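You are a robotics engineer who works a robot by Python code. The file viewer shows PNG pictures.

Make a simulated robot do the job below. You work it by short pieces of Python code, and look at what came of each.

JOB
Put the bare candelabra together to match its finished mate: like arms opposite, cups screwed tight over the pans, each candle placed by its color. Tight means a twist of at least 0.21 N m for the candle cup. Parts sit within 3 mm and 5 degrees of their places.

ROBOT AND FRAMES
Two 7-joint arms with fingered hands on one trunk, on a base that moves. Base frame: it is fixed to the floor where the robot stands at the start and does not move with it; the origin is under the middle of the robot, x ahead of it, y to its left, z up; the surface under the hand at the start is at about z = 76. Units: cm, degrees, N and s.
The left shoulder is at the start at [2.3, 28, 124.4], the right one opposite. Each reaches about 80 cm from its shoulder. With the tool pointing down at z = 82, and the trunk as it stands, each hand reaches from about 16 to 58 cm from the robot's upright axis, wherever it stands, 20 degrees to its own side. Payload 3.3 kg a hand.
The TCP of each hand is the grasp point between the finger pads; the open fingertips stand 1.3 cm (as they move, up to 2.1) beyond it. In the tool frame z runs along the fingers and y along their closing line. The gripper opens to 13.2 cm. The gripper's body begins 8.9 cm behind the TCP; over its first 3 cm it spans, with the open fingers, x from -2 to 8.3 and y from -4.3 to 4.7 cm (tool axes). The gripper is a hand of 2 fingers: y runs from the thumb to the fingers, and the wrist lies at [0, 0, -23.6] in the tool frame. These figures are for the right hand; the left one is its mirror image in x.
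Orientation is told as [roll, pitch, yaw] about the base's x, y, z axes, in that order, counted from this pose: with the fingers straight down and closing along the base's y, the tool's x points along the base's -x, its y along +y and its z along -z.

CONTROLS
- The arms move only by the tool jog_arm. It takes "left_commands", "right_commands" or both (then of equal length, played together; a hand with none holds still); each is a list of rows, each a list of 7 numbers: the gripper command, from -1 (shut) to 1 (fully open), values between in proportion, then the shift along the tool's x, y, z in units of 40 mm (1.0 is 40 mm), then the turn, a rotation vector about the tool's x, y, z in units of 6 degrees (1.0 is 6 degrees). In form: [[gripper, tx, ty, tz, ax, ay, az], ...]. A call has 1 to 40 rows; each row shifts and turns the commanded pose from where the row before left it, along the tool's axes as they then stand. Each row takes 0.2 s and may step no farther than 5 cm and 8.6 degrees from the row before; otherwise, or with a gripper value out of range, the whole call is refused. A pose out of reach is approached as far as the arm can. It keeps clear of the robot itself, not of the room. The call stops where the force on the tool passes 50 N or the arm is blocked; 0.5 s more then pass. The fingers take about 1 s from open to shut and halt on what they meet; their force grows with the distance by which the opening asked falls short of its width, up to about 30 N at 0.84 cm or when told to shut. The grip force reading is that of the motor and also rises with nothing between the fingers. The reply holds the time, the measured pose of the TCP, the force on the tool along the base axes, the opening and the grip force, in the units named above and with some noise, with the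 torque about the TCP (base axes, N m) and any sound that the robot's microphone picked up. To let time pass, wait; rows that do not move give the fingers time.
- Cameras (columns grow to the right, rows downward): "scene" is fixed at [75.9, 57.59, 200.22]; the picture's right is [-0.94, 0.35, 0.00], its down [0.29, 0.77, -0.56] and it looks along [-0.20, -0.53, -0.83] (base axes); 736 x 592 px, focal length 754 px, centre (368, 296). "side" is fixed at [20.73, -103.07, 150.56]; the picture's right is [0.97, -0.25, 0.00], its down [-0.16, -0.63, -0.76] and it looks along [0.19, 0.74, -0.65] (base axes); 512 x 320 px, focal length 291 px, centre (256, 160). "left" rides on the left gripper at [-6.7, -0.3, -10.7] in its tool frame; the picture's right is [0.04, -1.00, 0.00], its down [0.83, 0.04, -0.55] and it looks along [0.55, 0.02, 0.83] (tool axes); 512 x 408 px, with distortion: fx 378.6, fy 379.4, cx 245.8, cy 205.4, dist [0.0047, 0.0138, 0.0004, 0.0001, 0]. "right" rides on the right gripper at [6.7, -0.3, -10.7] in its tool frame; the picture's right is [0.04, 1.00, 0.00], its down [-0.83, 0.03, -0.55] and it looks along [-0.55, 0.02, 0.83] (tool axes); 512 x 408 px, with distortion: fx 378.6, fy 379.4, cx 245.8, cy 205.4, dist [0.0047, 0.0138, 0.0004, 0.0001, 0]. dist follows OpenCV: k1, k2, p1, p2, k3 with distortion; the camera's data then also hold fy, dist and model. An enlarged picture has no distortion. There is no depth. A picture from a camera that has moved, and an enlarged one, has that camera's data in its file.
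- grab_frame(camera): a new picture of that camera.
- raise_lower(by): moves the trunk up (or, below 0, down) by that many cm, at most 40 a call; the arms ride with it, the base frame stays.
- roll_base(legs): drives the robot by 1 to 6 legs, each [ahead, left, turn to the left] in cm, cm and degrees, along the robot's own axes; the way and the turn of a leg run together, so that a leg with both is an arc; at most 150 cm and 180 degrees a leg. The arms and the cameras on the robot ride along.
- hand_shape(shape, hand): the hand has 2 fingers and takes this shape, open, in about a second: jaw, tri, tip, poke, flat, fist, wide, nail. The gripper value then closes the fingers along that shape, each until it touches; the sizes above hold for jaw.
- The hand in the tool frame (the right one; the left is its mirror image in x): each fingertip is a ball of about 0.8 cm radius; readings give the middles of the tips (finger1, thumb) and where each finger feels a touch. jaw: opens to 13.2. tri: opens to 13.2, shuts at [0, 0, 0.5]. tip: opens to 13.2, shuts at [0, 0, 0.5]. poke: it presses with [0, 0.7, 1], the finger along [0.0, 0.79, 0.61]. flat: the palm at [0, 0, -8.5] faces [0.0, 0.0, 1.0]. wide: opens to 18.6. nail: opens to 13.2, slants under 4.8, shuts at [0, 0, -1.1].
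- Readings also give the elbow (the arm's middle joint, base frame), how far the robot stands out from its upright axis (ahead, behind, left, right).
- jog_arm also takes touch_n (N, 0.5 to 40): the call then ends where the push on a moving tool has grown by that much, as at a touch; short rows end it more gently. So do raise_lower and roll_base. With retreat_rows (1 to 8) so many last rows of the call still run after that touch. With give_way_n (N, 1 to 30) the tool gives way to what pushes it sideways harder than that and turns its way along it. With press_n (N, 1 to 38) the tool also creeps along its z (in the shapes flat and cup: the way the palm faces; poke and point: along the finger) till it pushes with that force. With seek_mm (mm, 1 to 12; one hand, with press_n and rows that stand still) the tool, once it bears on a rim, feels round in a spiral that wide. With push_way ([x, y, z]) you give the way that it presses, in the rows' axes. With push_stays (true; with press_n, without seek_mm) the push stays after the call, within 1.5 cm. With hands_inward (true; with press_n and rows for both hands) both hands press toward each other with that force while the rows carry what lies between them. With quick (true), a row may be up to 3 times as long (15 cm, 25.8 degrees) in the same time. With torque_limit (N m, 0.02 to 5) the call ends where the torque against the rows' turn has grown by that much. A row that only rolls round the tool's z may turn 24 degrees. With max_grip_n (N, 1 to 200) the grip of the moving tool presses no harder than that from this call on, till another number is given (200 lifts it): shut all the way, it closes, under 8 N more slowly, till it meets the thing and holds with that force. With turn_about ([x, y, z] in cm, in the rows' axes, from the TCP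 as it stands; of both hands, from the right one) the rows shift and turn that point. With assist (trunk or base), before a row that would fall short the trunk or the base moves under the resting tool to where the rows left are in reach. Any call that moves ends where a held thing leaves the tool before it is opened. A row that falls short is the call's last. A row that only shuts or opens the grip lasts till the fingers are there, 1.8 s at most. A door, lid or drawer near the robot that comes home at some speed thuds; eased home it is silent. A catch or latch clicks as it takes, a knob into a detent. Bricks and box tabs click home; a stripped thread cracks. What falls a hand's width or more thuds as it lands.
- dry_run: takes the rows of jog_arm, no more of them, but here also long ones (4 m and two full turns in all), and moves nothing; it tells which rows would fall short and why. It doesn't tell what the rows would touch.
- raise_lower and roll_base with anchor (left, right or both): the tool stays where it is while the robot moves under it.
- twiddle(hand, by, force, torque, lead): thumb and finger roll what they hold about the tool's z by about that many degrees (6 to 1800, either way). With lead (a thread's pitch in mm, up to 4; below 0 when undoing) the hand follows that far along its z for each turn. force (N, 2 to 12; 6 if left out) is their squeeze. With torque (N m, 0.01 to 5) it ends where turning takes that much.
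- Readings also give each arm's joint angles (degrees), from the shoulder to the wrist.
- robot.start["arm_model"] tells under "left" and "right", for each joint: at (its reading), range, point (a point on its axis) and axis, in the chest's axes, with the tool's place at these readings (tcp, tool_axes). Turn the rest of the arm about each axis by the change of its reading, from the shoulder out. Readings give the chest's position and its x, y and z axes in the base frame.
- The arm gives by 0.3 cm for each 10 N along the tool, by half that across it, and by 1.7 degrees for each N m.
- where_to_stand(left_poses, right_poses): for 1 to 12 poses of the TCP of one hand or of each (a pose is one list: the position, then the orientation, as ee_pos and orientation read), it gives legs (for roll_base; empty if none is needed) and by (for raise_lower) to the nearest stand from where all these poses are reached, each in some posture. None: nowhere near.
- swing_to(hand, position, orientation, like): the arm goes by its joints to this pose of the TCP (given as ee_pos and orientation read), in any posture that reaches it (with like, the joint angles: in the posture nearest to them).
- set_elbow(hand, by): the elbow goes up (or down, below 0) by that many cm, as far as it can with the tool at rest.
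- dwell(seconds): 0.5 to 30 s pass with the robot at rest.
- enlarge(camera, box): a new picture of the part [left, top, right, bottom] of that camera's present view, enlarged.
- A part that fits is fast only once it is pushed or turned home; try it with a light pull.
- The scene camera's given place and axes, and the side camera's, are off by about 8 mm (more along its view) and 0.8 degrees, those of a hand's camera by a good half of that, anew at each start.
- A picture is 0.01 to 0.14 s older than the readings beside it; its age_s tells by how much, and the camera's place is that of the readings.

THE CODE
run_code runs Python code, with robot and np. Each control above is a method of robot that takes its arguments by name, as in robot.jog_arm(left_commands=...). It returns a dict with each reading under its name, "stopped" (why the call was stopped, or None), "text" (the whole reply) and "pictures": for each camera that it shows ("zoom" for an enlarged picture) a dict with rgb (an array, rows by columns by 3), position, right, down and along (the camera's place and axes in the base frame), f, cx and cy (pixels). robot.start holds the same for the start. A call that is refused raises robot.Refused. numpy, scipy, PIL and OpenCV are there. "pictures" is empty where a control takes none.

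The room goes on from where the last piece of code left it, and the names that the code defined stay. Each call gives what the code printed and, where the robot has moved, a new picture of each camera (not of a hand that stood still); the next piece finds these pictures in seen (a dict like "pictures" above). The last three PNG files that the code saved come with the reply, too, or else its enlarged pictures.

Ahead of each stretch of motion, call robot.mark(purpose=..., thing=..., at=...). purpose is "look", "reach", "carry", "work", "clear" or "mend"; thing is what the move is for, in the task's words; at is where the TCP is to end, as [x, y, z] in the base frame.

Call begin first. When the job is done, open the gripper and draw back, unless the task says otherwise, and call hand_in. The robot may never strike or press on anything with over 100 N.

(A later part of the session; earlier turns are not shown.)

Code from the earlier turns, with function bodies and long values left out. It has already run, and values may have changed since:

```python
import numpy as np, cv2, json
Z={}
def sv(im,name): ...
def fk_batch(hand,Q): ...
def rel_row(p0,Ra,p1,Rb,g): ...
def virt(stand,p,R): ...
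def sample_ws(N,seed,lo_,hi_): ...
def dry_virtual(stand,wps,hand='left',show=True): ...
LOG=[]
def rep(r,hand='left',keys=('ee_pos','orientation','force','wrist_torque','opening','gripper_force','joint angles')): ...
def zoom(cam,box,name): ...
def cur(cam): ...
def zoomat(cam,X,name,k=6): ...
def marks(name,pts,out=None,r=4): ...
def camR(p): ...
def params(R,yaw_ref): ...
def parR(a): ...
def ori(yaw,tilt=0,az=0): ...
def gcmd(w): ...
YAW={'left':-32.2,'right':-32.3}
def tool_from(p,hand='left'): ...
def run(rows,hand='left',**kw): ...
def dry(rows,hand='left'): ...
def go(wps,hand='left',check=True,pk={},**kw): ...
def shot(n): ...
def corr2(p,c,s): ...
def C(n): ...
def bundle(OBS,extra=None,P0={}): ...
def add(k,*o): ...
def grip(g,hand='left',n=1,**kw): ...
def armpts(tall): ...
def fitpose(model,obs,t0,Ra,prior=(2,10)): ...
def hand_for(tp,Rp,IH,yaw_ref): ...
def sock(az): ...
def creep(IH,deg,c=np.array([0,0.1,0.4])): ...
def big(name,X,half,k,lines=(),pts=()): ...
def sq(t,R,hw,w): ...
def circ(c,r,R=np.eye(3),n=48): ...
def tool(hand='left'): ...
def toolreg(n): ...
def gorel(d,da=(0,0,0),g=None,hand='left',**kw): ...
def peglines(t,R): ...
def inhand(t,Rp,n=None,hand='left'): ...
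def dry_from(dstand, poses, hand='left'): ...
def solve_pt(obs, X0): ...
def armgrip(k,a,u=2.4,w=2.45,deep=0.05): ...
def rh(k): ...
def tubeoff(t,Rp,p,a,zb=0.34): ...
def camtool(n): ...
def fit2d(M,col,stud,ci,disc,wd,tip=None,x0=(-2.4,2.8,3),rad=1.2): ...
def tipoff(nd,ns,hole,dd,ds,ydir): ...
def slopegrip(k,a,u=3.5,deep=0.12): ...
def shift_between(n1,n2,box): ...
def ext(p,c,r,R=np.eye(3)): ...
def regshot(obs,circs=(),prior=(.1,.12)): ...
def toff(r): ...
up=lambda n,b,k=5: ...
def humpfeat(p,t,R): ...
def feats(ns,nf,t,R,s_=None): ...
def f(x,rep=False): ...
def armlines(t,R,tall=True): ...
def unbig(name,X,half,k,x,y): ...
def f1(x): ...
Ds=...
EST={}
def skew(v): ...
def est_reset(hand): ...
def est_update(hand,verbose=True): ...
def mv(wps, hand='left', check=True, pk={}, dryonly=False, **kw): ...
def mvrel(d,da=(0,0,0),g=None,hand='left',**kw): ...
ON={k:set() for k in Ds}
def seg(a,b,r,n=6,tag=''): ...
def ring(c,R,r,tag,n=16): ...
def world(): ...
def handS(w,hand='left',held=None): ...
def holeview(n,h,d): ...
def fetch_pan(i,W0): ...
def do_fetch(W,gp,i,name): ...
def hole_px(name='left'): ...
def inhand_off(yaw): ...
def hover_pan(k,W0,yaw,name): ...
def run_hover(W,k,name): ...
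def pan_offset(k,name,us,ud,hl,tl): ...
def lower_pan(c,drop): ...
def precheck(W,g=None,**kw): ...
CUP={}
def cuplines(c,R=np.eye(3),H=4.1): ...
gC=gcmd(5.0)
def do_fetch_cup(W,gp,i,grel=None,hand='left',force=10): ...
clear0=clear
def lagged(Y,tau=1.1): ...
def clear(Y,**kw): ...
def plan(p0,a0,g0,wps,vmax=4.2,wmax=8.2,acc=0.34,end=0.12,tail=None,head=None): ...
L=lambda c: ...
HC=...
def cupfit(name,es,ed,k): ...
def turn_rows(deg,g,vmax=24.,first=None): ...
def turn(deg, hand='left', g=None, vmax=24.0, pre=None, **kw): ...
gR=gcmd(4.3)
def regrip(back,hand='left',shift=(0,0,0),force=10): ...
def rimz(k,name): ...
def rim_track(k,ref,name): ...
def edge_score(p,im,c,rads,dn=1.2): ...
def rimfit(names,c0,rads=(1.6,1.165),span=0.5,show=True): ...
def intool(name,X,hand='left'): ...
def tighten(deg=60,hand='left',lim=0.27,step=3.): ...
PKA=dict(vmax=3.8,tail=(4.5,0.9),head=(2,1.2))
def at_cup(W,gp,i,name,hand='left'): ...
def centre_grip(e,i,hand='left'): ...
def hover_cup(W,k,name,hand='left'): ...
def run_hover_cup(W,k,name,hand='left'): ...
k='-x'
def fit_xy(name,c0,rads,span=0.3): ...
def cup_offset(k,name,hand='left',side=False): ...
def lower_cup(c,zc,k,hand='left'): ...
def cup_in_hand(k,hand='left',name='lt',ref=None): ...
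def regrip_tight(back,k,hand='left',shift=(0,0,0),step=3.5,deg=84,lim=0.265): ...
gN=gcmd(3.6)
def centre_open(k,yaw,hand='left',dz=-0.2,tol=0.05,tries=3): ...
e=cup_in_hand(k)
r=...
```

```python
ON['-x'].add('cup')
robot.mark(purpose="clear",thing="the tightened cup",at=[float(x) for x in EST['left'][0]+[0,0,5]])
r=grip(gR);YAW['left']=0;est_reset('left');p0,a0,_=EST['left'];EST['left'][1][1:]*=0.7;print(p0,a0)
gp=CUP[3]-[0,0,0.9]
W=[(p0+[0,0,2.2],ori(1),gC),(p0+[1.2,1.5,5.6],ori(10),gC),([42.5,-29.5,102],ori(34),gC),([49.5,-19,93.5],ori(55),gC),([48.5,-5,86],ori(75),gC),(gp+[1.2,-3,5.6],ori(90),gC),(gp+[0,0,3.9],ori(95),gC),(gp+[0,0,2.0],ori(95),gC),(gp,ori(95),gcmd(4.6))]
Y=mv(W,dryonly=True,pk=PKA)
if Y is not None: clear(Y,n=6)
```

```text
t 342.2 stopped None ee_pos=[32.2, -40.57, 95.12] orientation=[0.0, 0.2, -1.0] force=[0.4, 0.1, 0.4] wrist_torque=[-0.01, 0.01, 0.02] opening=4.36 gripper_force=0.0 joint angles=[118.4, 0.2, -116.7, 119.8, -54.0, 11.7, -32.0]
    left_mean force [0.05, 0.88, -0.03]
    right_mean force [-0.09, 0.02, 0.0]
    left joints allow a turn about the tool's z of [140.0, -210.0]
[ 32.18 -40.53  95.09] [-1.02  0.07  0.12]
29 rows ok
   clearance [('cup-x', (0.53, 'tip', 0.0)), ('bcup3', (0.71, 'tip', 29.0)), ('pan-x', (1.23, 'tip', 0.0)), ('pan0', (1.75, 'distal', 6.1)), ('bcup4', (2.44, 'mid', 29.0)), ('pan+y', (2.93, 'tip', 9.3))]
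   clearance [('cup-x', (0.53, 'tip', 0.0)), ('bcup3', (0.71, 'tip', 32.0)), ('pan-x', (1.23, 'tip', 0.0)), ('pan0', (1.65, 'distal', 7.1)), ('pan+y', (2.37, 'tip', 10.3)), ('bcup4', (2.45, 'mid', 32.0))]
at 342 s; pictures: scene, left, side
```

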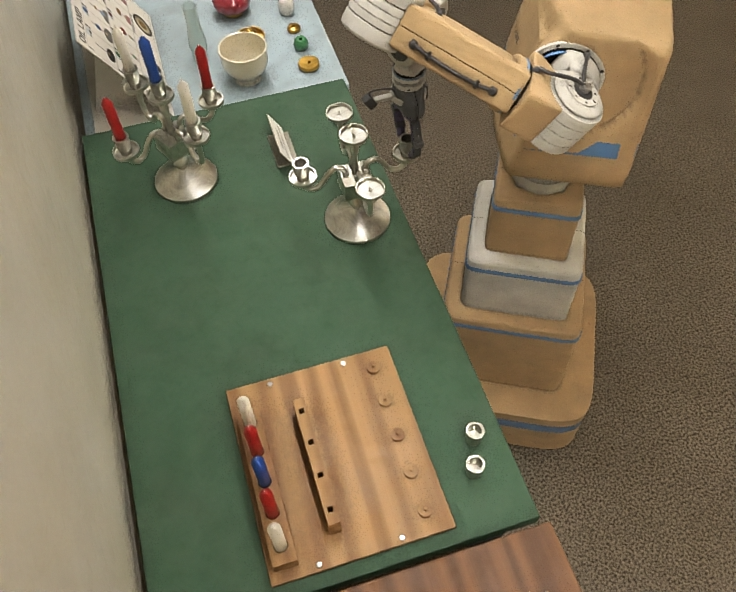

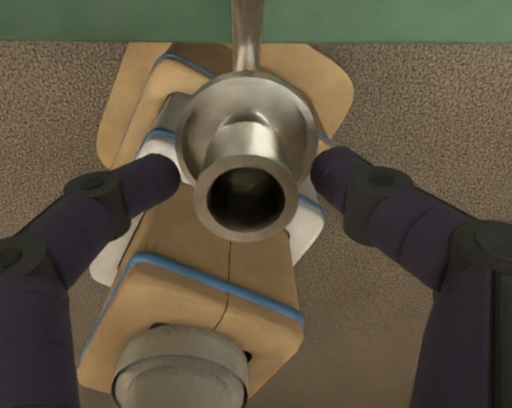

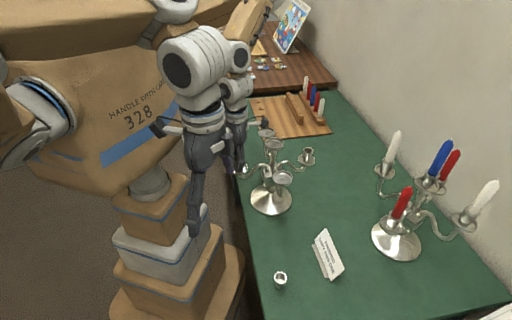

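```python
W[1]=(p0+[0.8,2.0,5.8],ori(8),gC);W[2]=([41.5,-28.8,103],ori(30),gC);W[3]=([49.5,-18.5,94],ori(55),gC)
Y=mv(W,dryonly=True,pk=PKA)
if Y is not None:
    clear(Y,n=6)
    e=at_cup(W,gp,3,'87')
    if e is not None and np.abs(e).max()<0.6:
        r=centre_grip(e,3);toff(r);print('in hand',cup_in_hand(k))
        p0=EST['left'][0];k='0';hv=Ds[k]+[0,0,4.7]
        W=[(p0+[0.1,-0.3,2.3],ori(96),None),([45.5,3,84.3],ori(108),None),([49.5,-8,87],ori(128),None),([51,-21,97],ori(160),None),([47.5,-33,105.8],ori(195),None),(hv+[0.3,0.4,1.8],ori(214),None),(hv,ori(215),None)]
        Y=hover_cup(W,k,'88')
        zoomat('scene',[40,-41,97],'s87')
```

```text
29 rows ok
   clearance [('cup-x', (0.53, 'tip', 0.0)), ('bcup3', (0.71, 'tip', 29.0)), ('pan-x', (1.23, 'tip', 0.0)), ('bcup4', (2.44, 'mid', 29.0)), ('pan0', (3.26, 'distal', 6.1)), ('pan+y', (3.58, 'tip', 9.5))]
   clearance [('cup-x', (0.53, 'tip', 0.0)), ('bcup3', (0.71, 'tip', 32.0)), ('pan-x', (1.23, 'tip', 0.0)), ('bcup4', (2.45, 'mid', 32.0)), ('pan+y', (3.04, 'tip', 10.3)), ('pan0', (3.05, 'distal', 6.8))]
t 349.1 stopped None ee_pos=[41.71, 13.2, 79.38] orientation=[0.2, -0.1, 94.9] force=[1.1, -0.6, -0.3] wrist_torque=[-0.02, -0.01, -0.01] opening=4.59 gripper_force=0.1 joint angles=[92.9, 116.4, -129.1, 104.7, -53.9, -9.8, -67.5]
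    left joints allow a turn about the tool's z of [110.0, -250.0]
   measured [41.68 13.28 79.36] [94.89  0.07  0.23] est [41.7  13.32 79.35] [95.02 -0.05  0.15]
   rows 29 miss [-0.11 -0.13 -0.06] [-0.11  0.07  0.23]
cup [41.78 13.53 80.27] off [-0.18 -0.16  0.03]
t 350.0 stopped None ee_pos=[41.97, 13.49, 79.27] orientation=[0.2, -0.1, 94.9] force=[-0.9, 0.6, -0.3] wrist_torque=[-0.01, -0.02, 0.01] opening=3.76 gripper_force=0.2 joint angles=[93.0, 116.1, -129.5, 103.9, -53.5, -9.4, -67.8]
    left joints allow a turn about the tool's z of [110.0, -250.0]
   measured [41.89 13.56 79.24] [94.88  0.08  0.21] est [41.86 13.53 79.29] [94.98 -0.    0.08]
   rows 2 miss [ 0.05  0.04 -0.08] [-0.14  0.08  0.21]
t 351.2 stopped None ee_pos=[41.95, 13.45, 79.29] orientation=[-0.2, 0.2, 94.9] force=[-0.1, 0.3, 0.7] wrist_torque=[0.02, 0.0, 0.0] opening=2.48 gripper_force=10.0 joint angles=[92.9, 116.6, -129.4, 104.2, -53.2, -9.5, -68.1]
    left_mean force [-0.01, -0.06, 0.34]
    left_touch [[0.03, 1.36, 0.49], [0.09, -1.56, 0.43]]
    right_mean force [-0.06, -0.13, 0.01]
    left joints allow a turn about the tool's z of [110.0, -250.0]
  touch offset x,z [0.11 0.01]
in hand [-0.06 -0.05 -0.18]
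28 rows ok
   clearance [('stud0', (0.33, 'held', 28.0)), ('pan0', (1.21, 'held', 28.0)), ('bcup4', (2.24, 'mid', 0.0)), ('disc0', (3.15, 'held', 24.8)), ('column', (3.94, 'held', 23.1))]
   clearance [('stud0', (0.37, 'held', 31.0)), ('pan0', (1.23, 'held', 31.0)), ('bcup4', (2.24, 'mid', 0.0)), ('disc0', (2.84, 'held', 26.4)), ('column', (3.88, 'held', 24.4))]
at 351 s; pictures: scene, left, side, l87.png, o.png, s87.png
```

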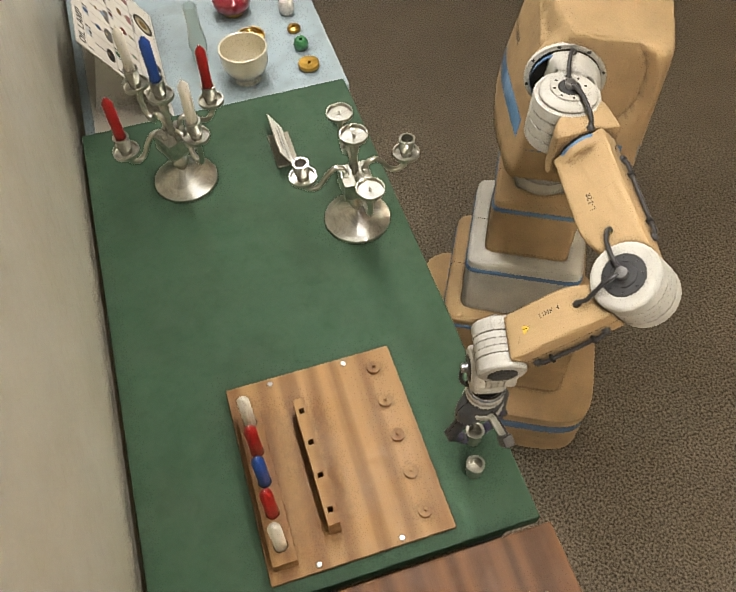

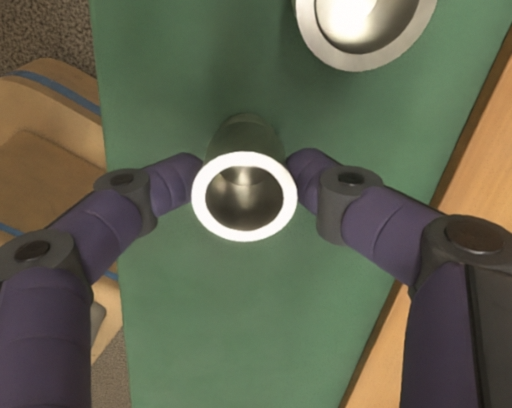

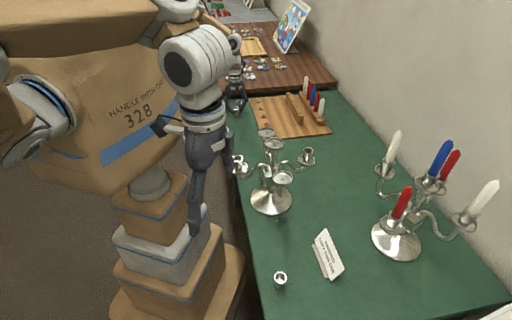

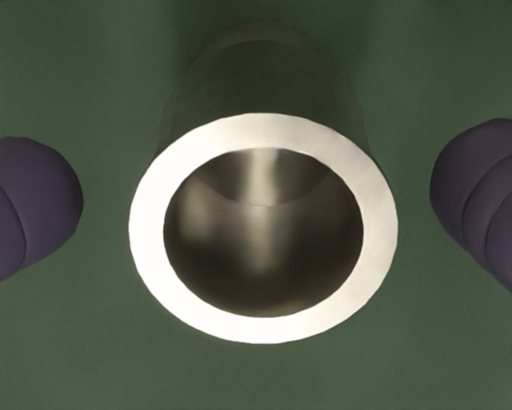

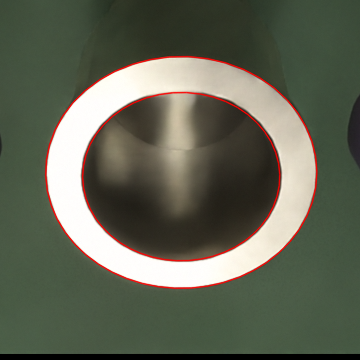

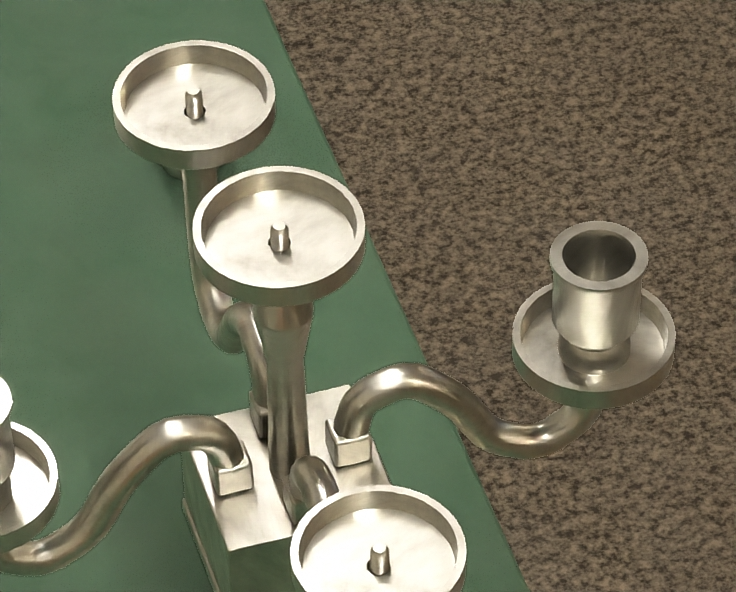

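```python
zoomat('side',[42.8,-42.5,97],'d87',k=5.2)
L=lambda c:[(circ(c+[0,0,0.26],.36),(255,0,0)),(circ(c+[0,0,1.1],0.2),(0,0,255))]
k3=['0','-y','+y']
sv(np.vstack([np.hstack([big('s87',Ds[q]+[0,0,.7],24,6,L(Ds[q])) for q in k3]),np.hstack([big('d87',Ds[q]+[0,0,.7],18,8,L(Ds[q])) for q in k3])]),'o2')
W[-1]=(hv-[0,0,0.12],ori(215),None)
run_hover_cup(W,k,'88')
c1,c2,zc=cup_offset('0','88',side=True);print(c1,c2,zc-Ds[k][2])
sv(np.vstack([np.hstack([big('s87',Ds[q]+[0,0,.7],24,6,L(Ds[q])) for q in k3]),np.hstack([big('d87',Ds[q]+[0,0,.7],18,8,L(Ds[q])) for q in k3])]),'o2')
```

```text
t 358.0 stopped None ee_pos=[42.74, -41.36, 104.28] orientation=[0.1, 0.1, -145.1] force=[0.0, -0.4, -0.4] wrist_torque=[-0.03, 0.0, 0.0] opening=2.4 gripper_force=10.4 joint angles=[123.9, 12.4, -111.7, 103.1, -69.0, 27.9, 156.9]
    left_touch [[-0.05, 1.52, 0.48], [0.03, -1.35, 0.42]]
    left joints allow a turn about the tool's z of [340.0, -20.0]
   measured [ 42.72 -41.36 104.2 ] [214.86  -0.    -0.17] est [ 42.75 -41.36 104.19] [214.96  -0.02  -0.06]
   rows 28 miss [-0.09  0.01  0.03] [-0.14 -0.   -0.17]
in hand [-0.05 -0.02 -0.2 ] rim z 105.36536142671842 | hand cam: pan-cup [ 0.08 -0.11] | scene: stud-cup [-0.03 -0.1 ] pan-stud [-0.07 -0.22]
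   two fixed cameras: stud-cup [-0.01 -0.04] 105.30713994647917
[0.15 0.11] [-0.03 -0.1 ] 5.775361426718419
at 358 s; pictures: scene, left, side, l88.png, o.png, o2.png
```

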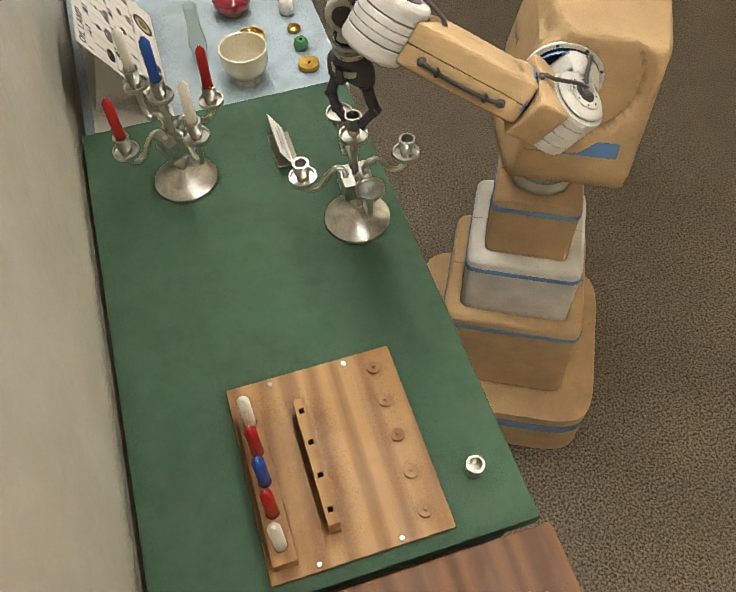

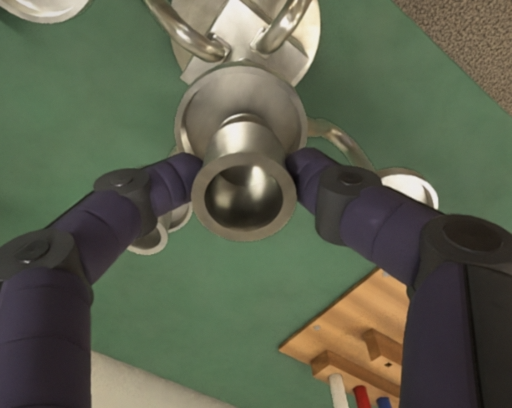

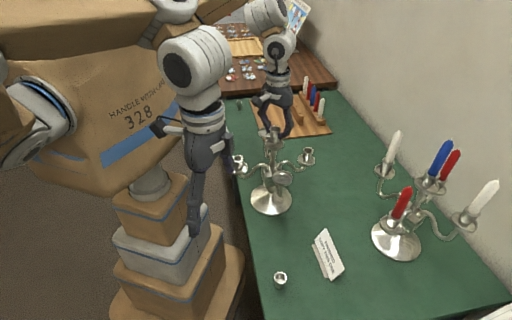

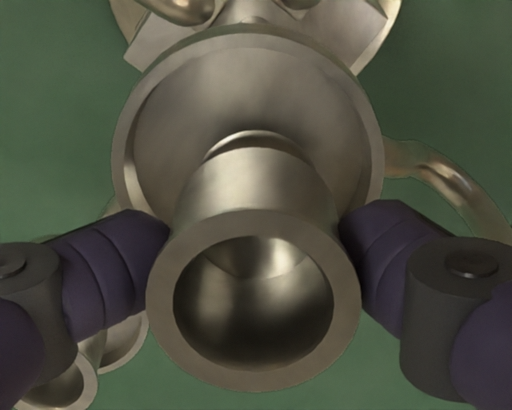

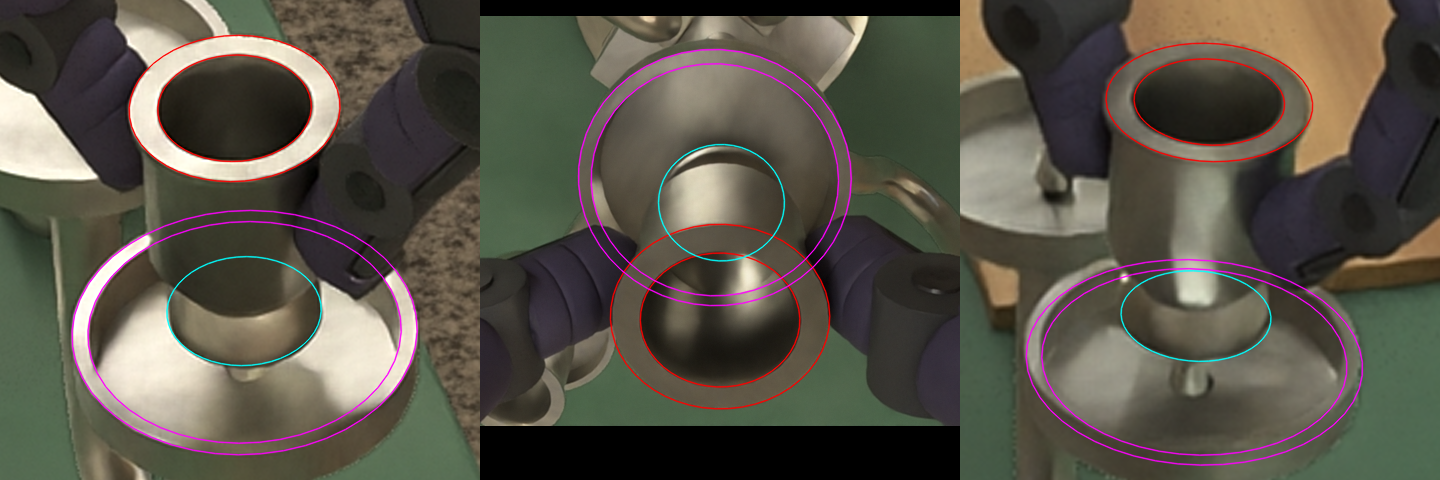

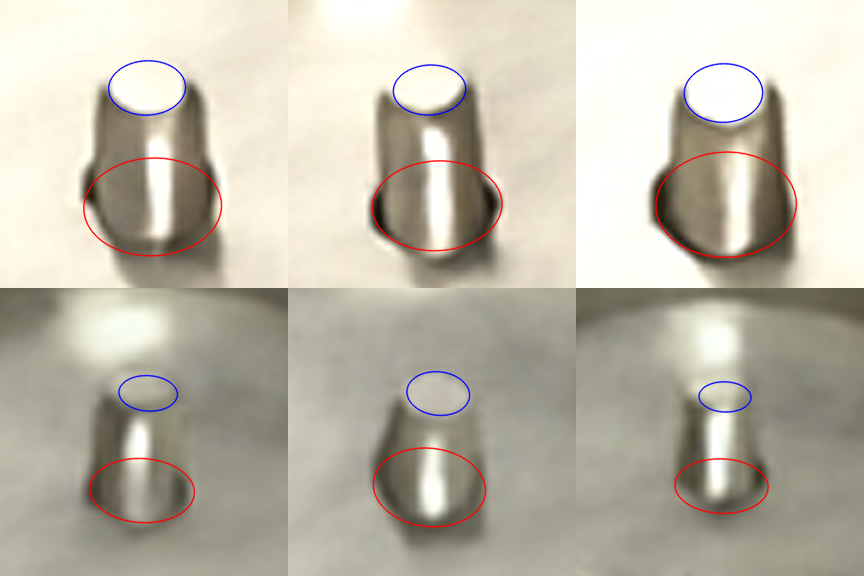

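```python
r=lower_cup([-0.02,-0.05],zc-0.03,'0');toff(r)
def screw_down(k,hand='left',first=300,back=300,nmax=5):
    robot.mark(purpose="work",thing="screw the candle cup on",at=[float(x) for x in Ds[k]+[0,0,3.3]])
    tot=0;y0=EST[hand][1][0]
    r=turn(first,hand,press_n=2,torque_limit=0.1);tot+=y0-EST[hand][1][0];e=cup_in_hand(k,hand);print('cup in hand',e,tot)
    for i in range(nmax-1):
        if r['stopped']: break
        sh=parR(EST[hand][1])@(e*[0.6,0.6,0]);sh=sh if np.linalg.norm(sh)>0.07 else (0,0,0)
        r=regrip(back,hand,shift=sh,force=12)
        if r['stopped']: break
        y0=EST[hand][1][0]
        if tot+back>1100:
            # the last part of the turn goes slower
            fast=max(1090-tot,0);rows=[]
            sp=[9,18]+[24]*int(max(fast-45,0)//24)+[18,13]
            sp+=[9]*int((back-sum(sp))//9)
            rows=[[-1,0,0,0,0,0,s/6] for s in sp];j0=LOG[-1][hand+'_joint angles'][6]
            r=run(rows,hand,torque_limit=0.08);YAW[hand]=y0+r[hand+'_joint angles'][6]-j0
            pe,ae,Pc=EST[hand];pm,am=tool(hand);EST[hand]=[(pe+2*pm)/3,np.r_[am[0],(ae[1:]+2*am[1:])/3],np.diag([.1**2]*3+[np.radians(.3)**2]*3)]
        else: r=turn(back,hand,torque_limit=0.1)
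        tot+=y0-EST[hand][1][0];e=cup_in_hand(k,hand);print('cup in hand',e,tot)
    return r,tot
if abs(EST['left'][0][2]+1.17-Ds[k][2]-4.72)<0.2:
    r,tot=screw_down(k)
zoomat('scene',Ds[k]+[0,0,0],'s89');sv(np.asarray(Z['s89']['rgb']),'o')
```

```text
t 360.3 stopped stopped in row 9 (left hand): the force on the tool changed by as much as was asked; the commanded pose now lies on the row's line, as far along as the tool got ee_pos=[42.84, -41.46, 103.26] orientation=[0.1, 0.1, -145.2] force=[-1.6, -0.7, 1.9] wrist_torque=[0.01, 0.01, 0.0] opening=2.4 gripper_force=10.2 joint angles=[122.6, 12.2, -112.1, 103.1, -68.6, 26.4, 157.0]
    left_touch [[0.0, 1.54, 0.51], [-0.05, -1.35, 0.43]]
    left joints allow a turn about the tool's z of [340.0, -20.0]
    stopped in row 9 (left hand) the force on the tool changed by as much as was asked; the commanded pose now lies on the row's line, as far along as the tool got
   measured [ 42.78 -41.45 103.28] [214.78  -0.08  -0.18] est [ 42.75 -41.42 103.28] [214.96  -0.02  -0.07]
   rows 10 miss [ 0.06 -0.04  0.33] [-0.18 -0.06 -0.12]
   down 0.9153534963591738 of 1.0453614267184177
  touch offset x,z [ 0.01 -0.01]
t 363.7 stopped None ee_pos=[42.87, -41.45, 103.16] orientation=[0.4, 0.2, -85.0] force=[0.1, 0.4, 1.9] wrist_torque=[-0.01, 0.02, 0.01] opening=2.39 gripper_force=9.6 joint angles=[140.0, 0.7, -140.2, 107.0, -32.0, 35.1, -130.7]
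    left_touch [[-0.02, 1.47, 0.51], [0.16, -1.53, 0.35]]
    left joints allow a turn about the tool's z of [40.0, -320.0]
   measured [ 42.78 -41.41 103.13] [-85.     0.25  -0.4 ] est [ 42.75 -41.42 103.15] [-85.01  -0.    -0.12]
cup in hand [-0.02 -0.04 -0.19] 299.97896916475383
t 369.2 stopped None ee_pos=[42.73, -41.49, 103.13] orientation=[-0.2, 0.2, -145.1] force=[-0.3, 0.0, 0.6] wrist_torque=[-0.01, 0.0, 0.03] opening=2.46 gripper_force=11.7 joint angles=[120.7, 12.4, -110.0, 102.3, -71.1, 25.6, 156.1]
    left_touch [[-0.04, 1.4, 0.57], [0.1, -1.55, 0.46]]
    left joints allow a turn about the tool's z of [340.0, -20.0]
   measured [ 42.71 -41.48 103.11] [214.83   0.23  -0.06] est [ 42.74 -41.43 103.13] [214.95   0.02  -0.11]
t 372.6 stopped None ee_pos=[42.76, -41.48, 103.08] orientation=[0.1, 0.2, -84.9] force=[-2.1, 0.0, 0.3] wrist_torque=[0.02, -0.03, 0.05] opening=2.42 gripper_force=12.6 joint angles=[133.0, 6.8, -128.4, 105.4, -48.5, 32.3, -136.5]
    left_touch [[0.01, 1.48, 0.51], [0.0, -1.49, 0.43]]
    left joints allow a turn about the tool's z of [40.0, -320.0]
   measured [ 42.74 -41.44 103.07] [-84.92   0.22  -0.09] est [ 42.74 -41.44 103.11] [-85.02   0.03  -0.11]
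cup in hand [-0.02 -0.05 -0.25] 599.956360718845
t 378.1 stopped None ee_pos=[42.78, -41.47, 103.09] orientation=[-0.2, 0.1, -145.0] force=[-0.3, 0.0, -0.2] wrist_torque=[0.02, 0.0, 0.05] opening=2.68 gripper_force=12.1 joint angles=[120.8, 12.4, -110.1, 102.3, -70.9, 25.6, 156.1]
    left_touch [[0.01, 1.43, 0.49], [0.04, -1.48, 0.43]]
    left joints allow a turn about the tool's z of [340.0, -20.0]
   measured [ 42.8  -41.41 103.09] [214.93   0.18   0.03] est [ 42.75 -41.43 103.11] [214.97   0.04  -0.09]
t 381.6 stopped None ee_pos=[42.88, -41.41, 103.02] orientation=[0.2, 0.2, -85.0] force=[0.3, -1.9, 0.3] wrist_torque=[0.0, 0.02, 0.03] opening=2.5 gripper_force=12.1 joint angles=[133.1, 6.8, -128.6, 105.8, -48.3, 32.0, -136.4]
    left_touch [[-0.04, 1.38, 0.49], [0.12, -1.45, 0.35]]
    left joints allow a turn about the tool's z of [40.0, -320.0]
   measured [ 42.82 -41.37 103.03] [-85.01   0.21  -0.26] est [ 42.77 -41.42 103.09] [-85.02   0.05  -0.11]
cup in hand [-0.07 -0.1  -0.16] 899.9489017057899
t 387.4 stopped None ee_pos=[42.67, -41.53, 103.08] orientation=[0.3, 0.1, -145.0] force=[0.9, -0.4, 0.4] wrist_torque=[-0.04, 0.01, 0.02] opening=2.54 gripper_force=11.8 joint angles=[120.7, 12.7, -110.1, 103.1, -70.5, 24.9, 156.9]
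    left_touch [[0.03, 1.56, 0.54], [-0.05, -1.47, 0.33]]
    left joints allow a turn about the tool's z of [340.0, -20.0]
   measured [ 42.72 -41.47 103.03] [214.98  -0.21  -0.23] est [ 42.71 -41.47 103.08] [214.98   0.03  -0.12]
t 390.6 stopped stopped in row 14 (left hand): the torque grew by the amount asked; the commanded pose is now the measured one ee_pos=[42.94, -41.46, 102.94] orientation=[0.2, -0.1, -8.1] force=[0.4, 1.2, -0.6] wrist_torque=[0.02, 0.0, -0.03] opening=2.56 gripper_force=12.0 joint angles=[132.4, 6.9, -127.9, 105.3, -49.3, 31.8, -59.9]
    left_touch [[0.01, 1.5, 0.53], [-0.01, -1.45, 0.41]]
    left joints allow a turn about the tool's z of [120.0, -240.0]
    stopped in row 14 (left hand) the torque grew by the amount asked; the commanded pose is now the measured one
cup in hand [ 0.01 -0.04 -0.07] 1123.020352422394
at 391 s; pictures: scene, left, side, s89.png, o.png
```

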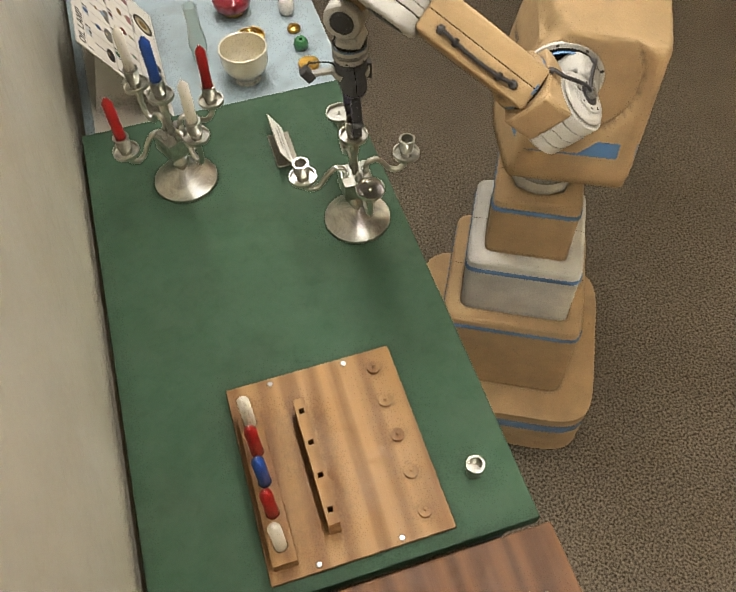

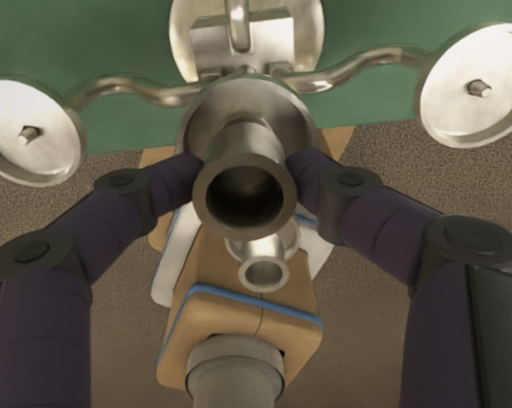

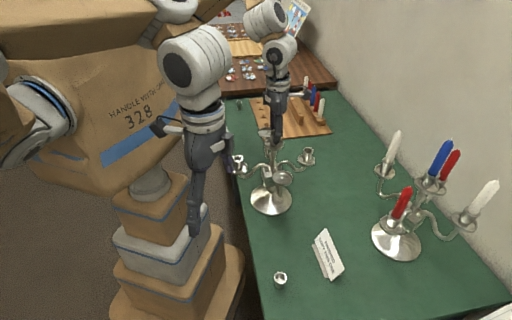

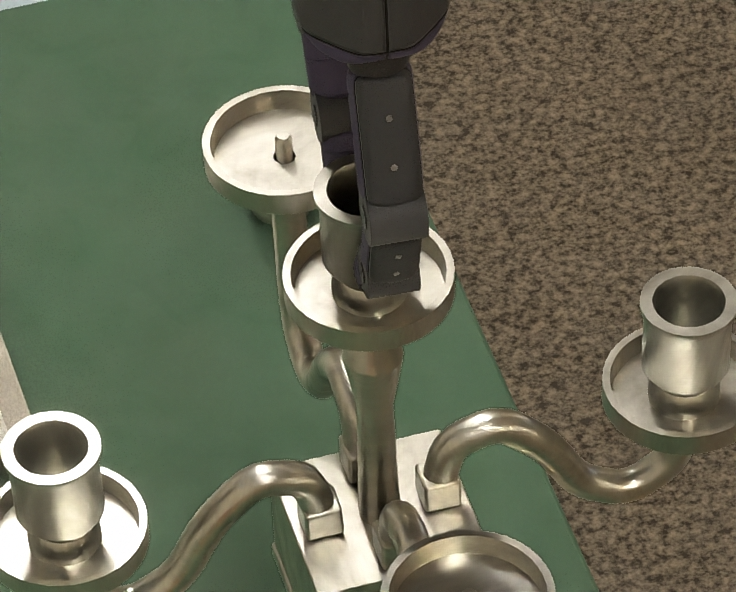

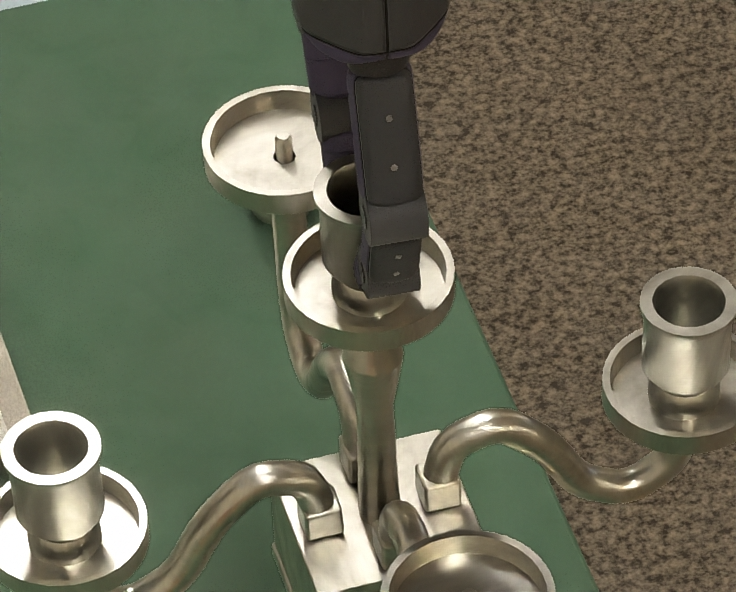

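```python
robot.mark(purpose="work",thing="tighten the candle cup",at=[float(x) for x in EST['left'][0]])
r=grip(-1,max_grip_n=29);toff(r);e=cup_in_hand(k);print('cup in hand',e)
if r['left_gripper_force']>24 and abs(e[0])<0.13:
    r=tighten(26,'left',0.275,2.0);toff(r);print('cup in hand',cup_in_hand(k))
zoomat('scene',Ds[k]+[0,0,0],'s90')
```

```text
t 391.2 stopped None ee_pos=[42.94, -41.51, 102.9] orientation=[0.3, -0.1, -7.9] force=[1.2, 0.3, 0.1] wrist_torque=[0.05, 0.0, 0.04] opening=2.55 gripper_force=29.1 joint angles=[132.3, 6.8, -127.9, 105.2, -49.3, 31.8, -59.8]
    left_mean force [0.54, 1.64, -0.43]
    left_touch [[-0.03, 1.56, 0.55], [0.0, -1.47, 0.4]]
    right_mean force [0.15, 0.22, 0.08]
    left joints allow a turn about the tool's z of [120.0, -240.0]
  touch offset x,z [-0.02  0.04]
cup in hand [ 0.01  0.01 -0.12]
t 394.8 stopped stopped in row 8 (left hand): the torque grew by the amount asked; the commanded pose is now the measured one ee_pos=[42.94, -41.51, 102.9] orientation=[0.5, 0.0, -20.8] force=[-0.2, -0.2, -0.4] wrist_torque=[0.03, 0.02, 0.29] opening=2.55 gripper_force=28.9 joint angles=[132.3, 6.7, -128.0, 105.0, -49.4, 32.1, -72.6]
    left_touch [[-0.11, 1.47, 0.51], [0.09, -1.45, 0.41]]
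    left joints allow a turn about the tool's z of [100.0, -250.0]
    stopped in row 8 (left hand) the torque grew by the amount asked; the commanded pose is now the measured one
   turned 12.666869570894843 [array([ 42.89, -41.55, 102.9 ]), array([-20.76,   0.5 ,  -0.18])]
  touch offset x,z [-0.01  0.02]
cup in hand [ 0.01  0.   -0.14]
at 395 s; pictures: scene, left, side, s90.png
```

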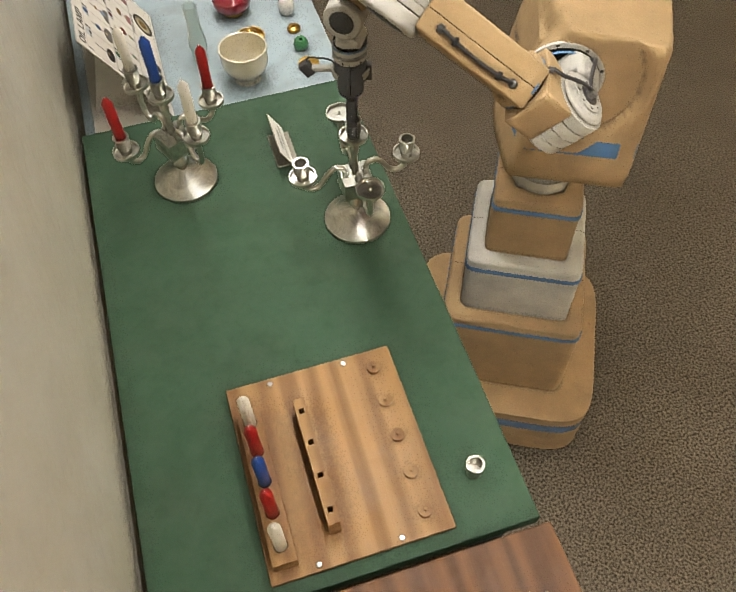

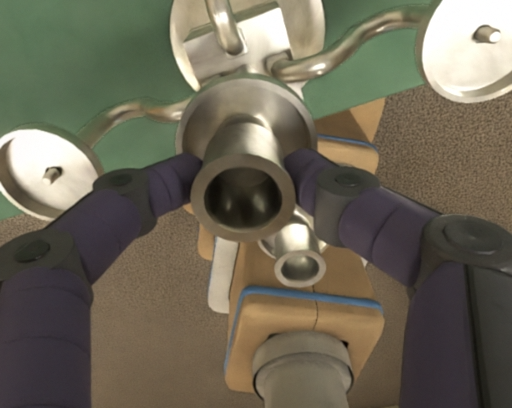

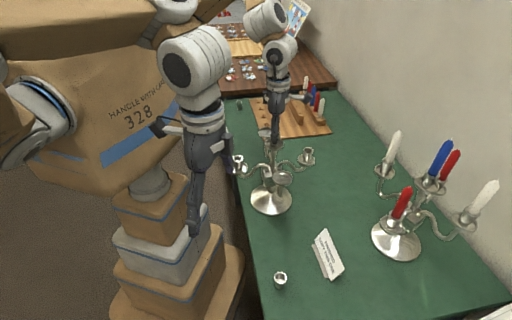

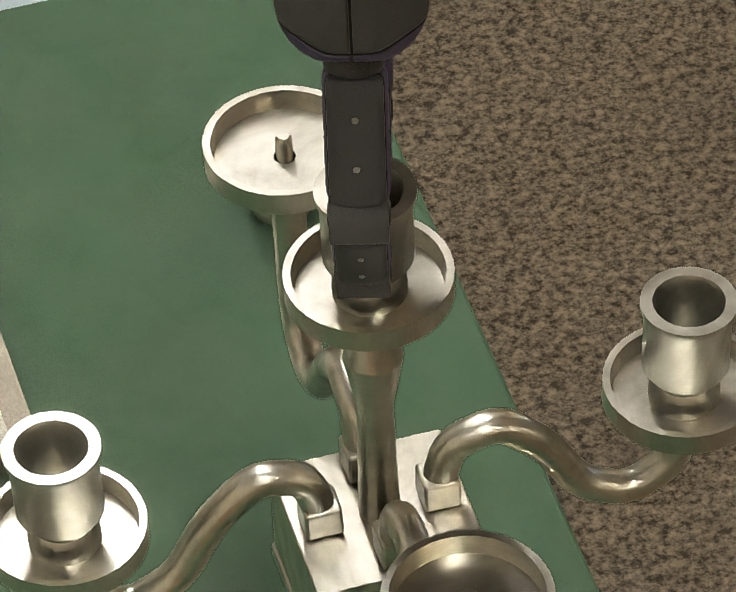

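```python
ON['0'].add('cup')
robot.mark(purpose="clear",thing="the tightened cup",at=[float(x) for x in EST['left'][0]+[0,0,4.5]])
r=grip(gR);YAW['left']=-21;est_reset('left');p0,a0,_=EST['left'];EST['left'][1][1:]*=0.8;print(p0,a0)
gp=CUP[4]+[0.03,0.1,-0.95]
W=[(p0+[0,0,2.0],ori(-20),gC),(p0+[1.6,0.8,4.4],ori(-13),gC),([50,-31,104],ori(12),gC),([52,-19,94],ori(42),gC),([50.5,-3,85.5],ori(68),gC),(gp+[1.2,-3.5,5.4],ori(90),gC),(gp+[0,0,3.9],ori(95),gC),(gp+[0,0,2.0],ori(95),gC),(gp,ori(95),gcmd(4.6))]
Y=mv(W,dryonly=True,pk=PKA)
if Y is not None: clear(Y,n=6)
```

```text
t 395.8 stopped None ee_pos=[42.94, -41.49, 102.89] orientation=[0.4, 0.1, -21.1] force=[0.8, 0.7, -0.4] wrist_torque=[0.03, 0.0, 0.0] opening=4.43 gripper_force=0.1 joint angles=[132.3, 6.7, -128.0, 105.1, -49.3, 32.1, -73.0]
    left_mean force [-0.25, -0.05, 0.3]
    right_mean force [0.08, -0.06, -0.05]
    left joints allow a turn about the tool's z of [100.0, -250.0]
[ 42.89 -41.46 102.89] [-21.07   0.32  -0.07]
30 rows ok
   clearance [('cup0', (0.55, 'tip', 0.0)), ('bcup4', (0.74, 'tip', 30.0)), ('pan0', (1.24, 'tip', 0.0)), ('pan+y', (6.39, 'tip', 9.0)), ('disc+y', (8.01, 'tip', 8.8)), ('stud+y', (8.11, 'tip', 7.6))]
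   clearance [('cup0', (0.55, 'tip', 0.0)), ('bcup4', (0.74, 'tip', 33.0)), ('pan0', (1.24, 'tip', 0.0)), ('stud0', (5.04, 'tip', 4.6)), ('pan+y', (6.12, 'tip', 9.8)), ('disc+y', (7.74, 'tip', 9.8))]
at 396 s; pictures: scene, left, side
```

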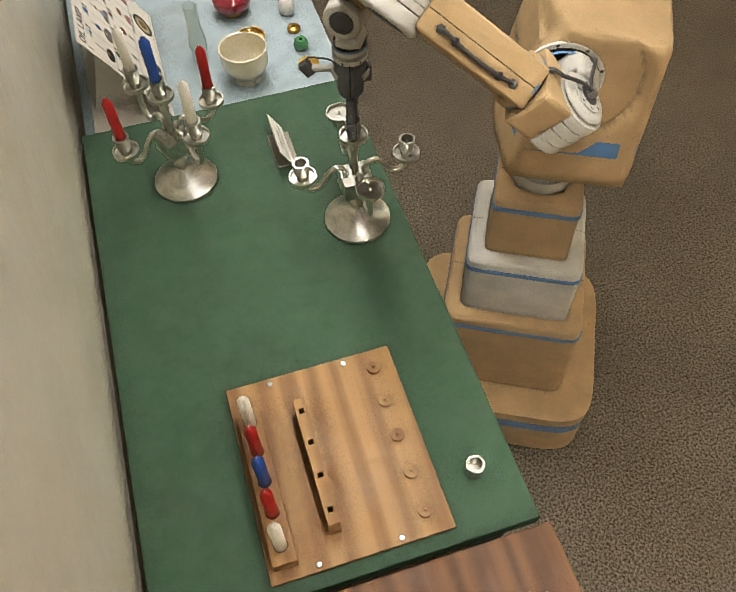

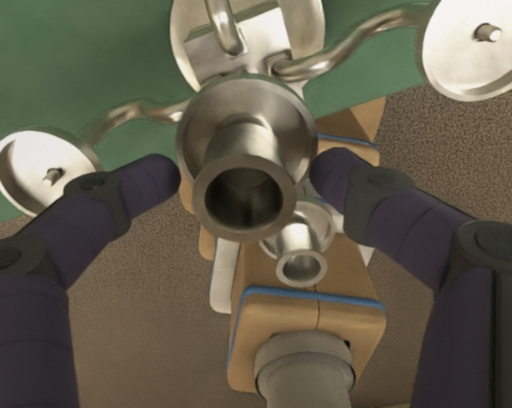

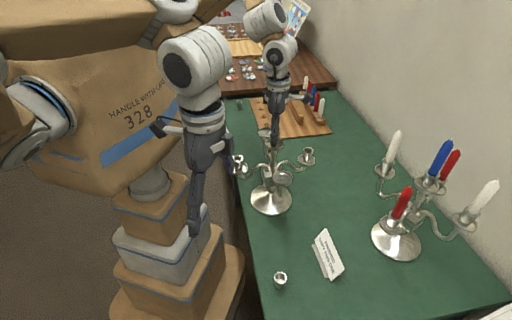

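```python
def midclear(Y,a=4,b=6,**kw): clear0(lagged(Y)[a:-(b+3)],**kw)
midclear(Y,4,5,n=4)
e=at_cup(W,gp,4,'91')
if e is not None and np.abs(e).max()<0.6:
    r=centre_grip(e+[0,0,0.15],4);toff(r);e=cup_in_hand(k);print('in hand',e)
    p0=EST['left'][0];k='+y';hv=Ds[k]+[0,0,4.65+e[2]]
    W=[(p0+[0.1,-0.3,2.0],ori(96),None),([47.5,6,83.3],ori(110),None),([50.5,-7,86.5],ori(135),None),([50.5,-18,95],ori(170),None),([47,-26,102],ori(200),None),(hv+[0.3,0.4,1.8],ori(214),None),(hv,ori(215),None)]
    Y=hover_cup(W,k,'92')
    if Y is not None: midclear(Y,3,4,held=HC,w=2.7)
```

```text
clearance [('cup0', (1.55, 'tip', 0.0)), ('bcup4', (2.86, 'tip', 21.0)), ('pan0', (4.58, 'tip', 0.0)), ('stud0', (5.07, 'tip', 0.7))]
t 402.9 stopped None ee_pos=[44.3, 18.79, 79.45] orientation=[0.2, 0.1, 94.8] force=[-0.3, -0.3, -0.1] wrist_torque=[0.03, 0.03, 0.0] opening=4.53 gripper_force=0.0 joint angles=[95.0, 114.1, -128.7, 88.2, -55.1, -0.6, -78.5]
    left joints allow a turn about the tool's z of [100.0, -260.0]
   measured [44.29 18.79 79.39] [94.76 -0.11  0.23] est [44.3  18.84 79.37] [94.99 -0.03  0.16]
   rows 30 miss [-0.1  -0.14  0.02] [-0.24 -0.11  0.23]
cup [44.37 18.89 80.3 ] off [-0.09 -0.11  0.01]
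t 403.8 stopped None ee_pos=[44.5, 19.12, 79.21] orientation=[-0.3, -0.1, 95.2] force=[0.2, 0.3, 0.6] wrist_torque=[-0.01, -0.04, 0.0] opening=3.87 gripper_force=0.1 joint angles=[95.3, 114.2, -129.3, 88.1, -54.3, -0.9, -78.2]
    left joints allow a turn about the tool's z of [100.0, -260.0]
   measured [44.48 19.05 79.22] [95.18  0.15 -0.27] est [44.44 18.99 79.22] [95.02  0.03 -0.11]
   rows 2 miss [0.08 0.11 0.01] [ 0.18  0.15 -0.27]
t 405.0 stopped None ee_pos=[44.51, 19.09, 79.22] orientation=[-0.2, -0.2, 95.0] force=[-0.6, -0.1, -0.2] wrist_torque=[-0.01, -0.01, 0.0] opening=2.52 gripper_force=10.2 joint angles=[95.2, 114.0, -129.2, 87.9, -54.5, -0.7, -78.3]
    left_mean force [0.19, 0.21, 0.09]
    left_touch [[-0.12, 1.62, 0.57], [0.16, -1.36, 0.52]]
    right_mean force [-0.08, 0.01, 0.25]
    left joints allow a turn about the tool's z of [100.0, -260.0]
  touch offset x,z [-0.01  0.07]
in hand [-0.03  0.04 -0.17]
26 rows ok
   clearance [('stud+y', (0.11, 'held', 26.0)), ('pan+y', (1.07, 'held', 26.0)), ('disc+y', (2.93, 'held', 22.8)), ('arm+y', (3.96, 'held', 20.9)), ('rack', (13.71, 'mid', 10.0))]
   clearance [('stud+y', (0.15, 'held', 29.0)), ('pan+y', (1.08, 'held', 29.0)), ('disc+y', (2.52, 'held', 24.6)), ('arm+y', (3.79, 'held', 22.2)), ('rack', (13.9, 'mid', 11.0))]
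   clearance [('pan+y', (2.02, 'held', 18.8)), ('stud+y', (2.77, 'held', 19.0)), ('disc+y', (3.1, 'held', 19.0)), ('arm+y', (3.88, 'held', 19.0))]
at 405 s; pictures: scene, left, side, l91.png, o.png
```

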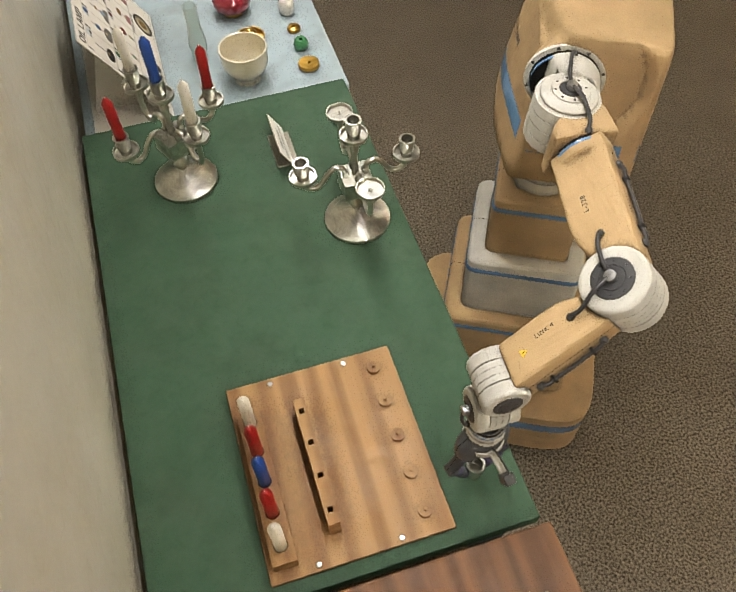

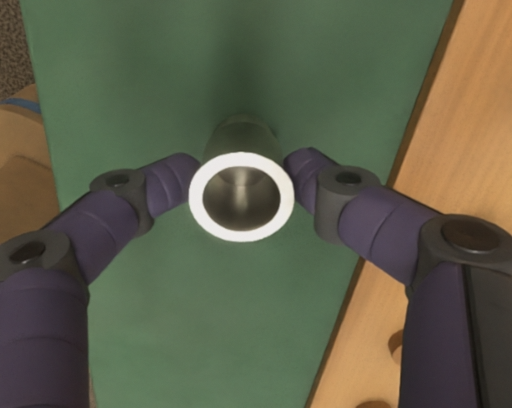

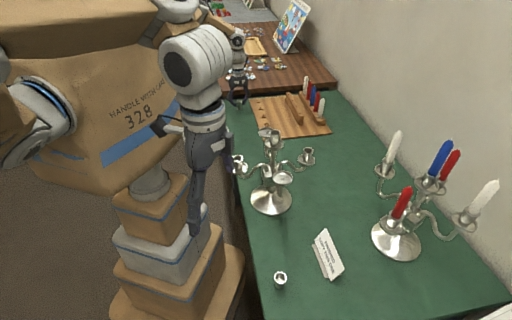

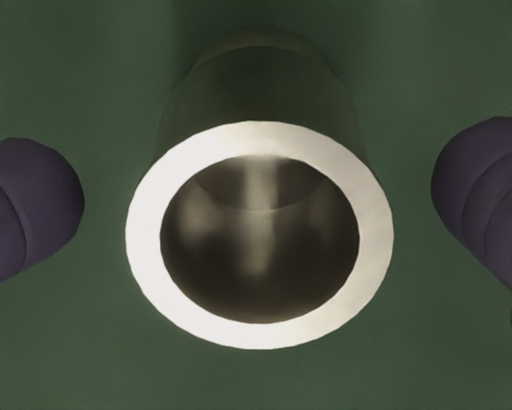

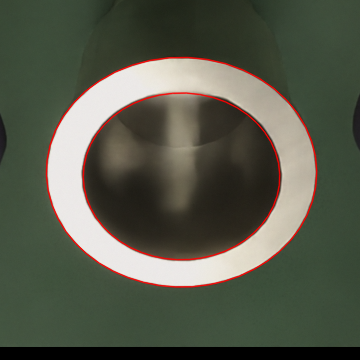

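```python
W[4]=([47,-26,102.7],ori(200),None)
run_hover_cup(W,k,'92')
c1,c2,zc=cup_offset(k,'92',side=True);print(c1,c2,zc-Ds[k][2])
```

```text
t 411.1 stopped None ee_pos=[43.59, -30.76, 100.44] orientation=[0.2, -0.1, -145.1] force=[-0.1, -0.4, -0.3] wrist_torque=[0.0, 0.0, -0.02] opening=2.49 gripper_force=9.7 joint angles=[122.4, 32.1, -114.4, 126.2, -68.9, 17.1, 158.8]
    left_touch [[-0.05, 1.53, 0.47], [0.07, -1.43, 0.46]]
    left joints allow a turn about the tool's z of [330.0, -10.0]
   measured [ 43.62 -30.77 100.44] [214.93  -0.19  -0.05] est [ 43.62 -30.78 100.44] [215.    -0.02  -0.01]
   rows 26 miss [-0.    0.02  0.01] [-0.07 -0.19 -0.05]
in hand [-0.01  0.02 -0.16] rim z 101.57408311927657 | hand cam: pan-cup [0.13 0.03] | scene: stud-cup [ 0.   -0.04] pan-stud [ 0.   -0.08]
   two fixed cameras: stud-cup [-0.   -0.06] 101.59604931339243
[0.13 0.11] [ 0.   -0.04] 5.624083119276563
at 411 s; pictures: scene, left, side, d92.png, l92.png, o.png
```

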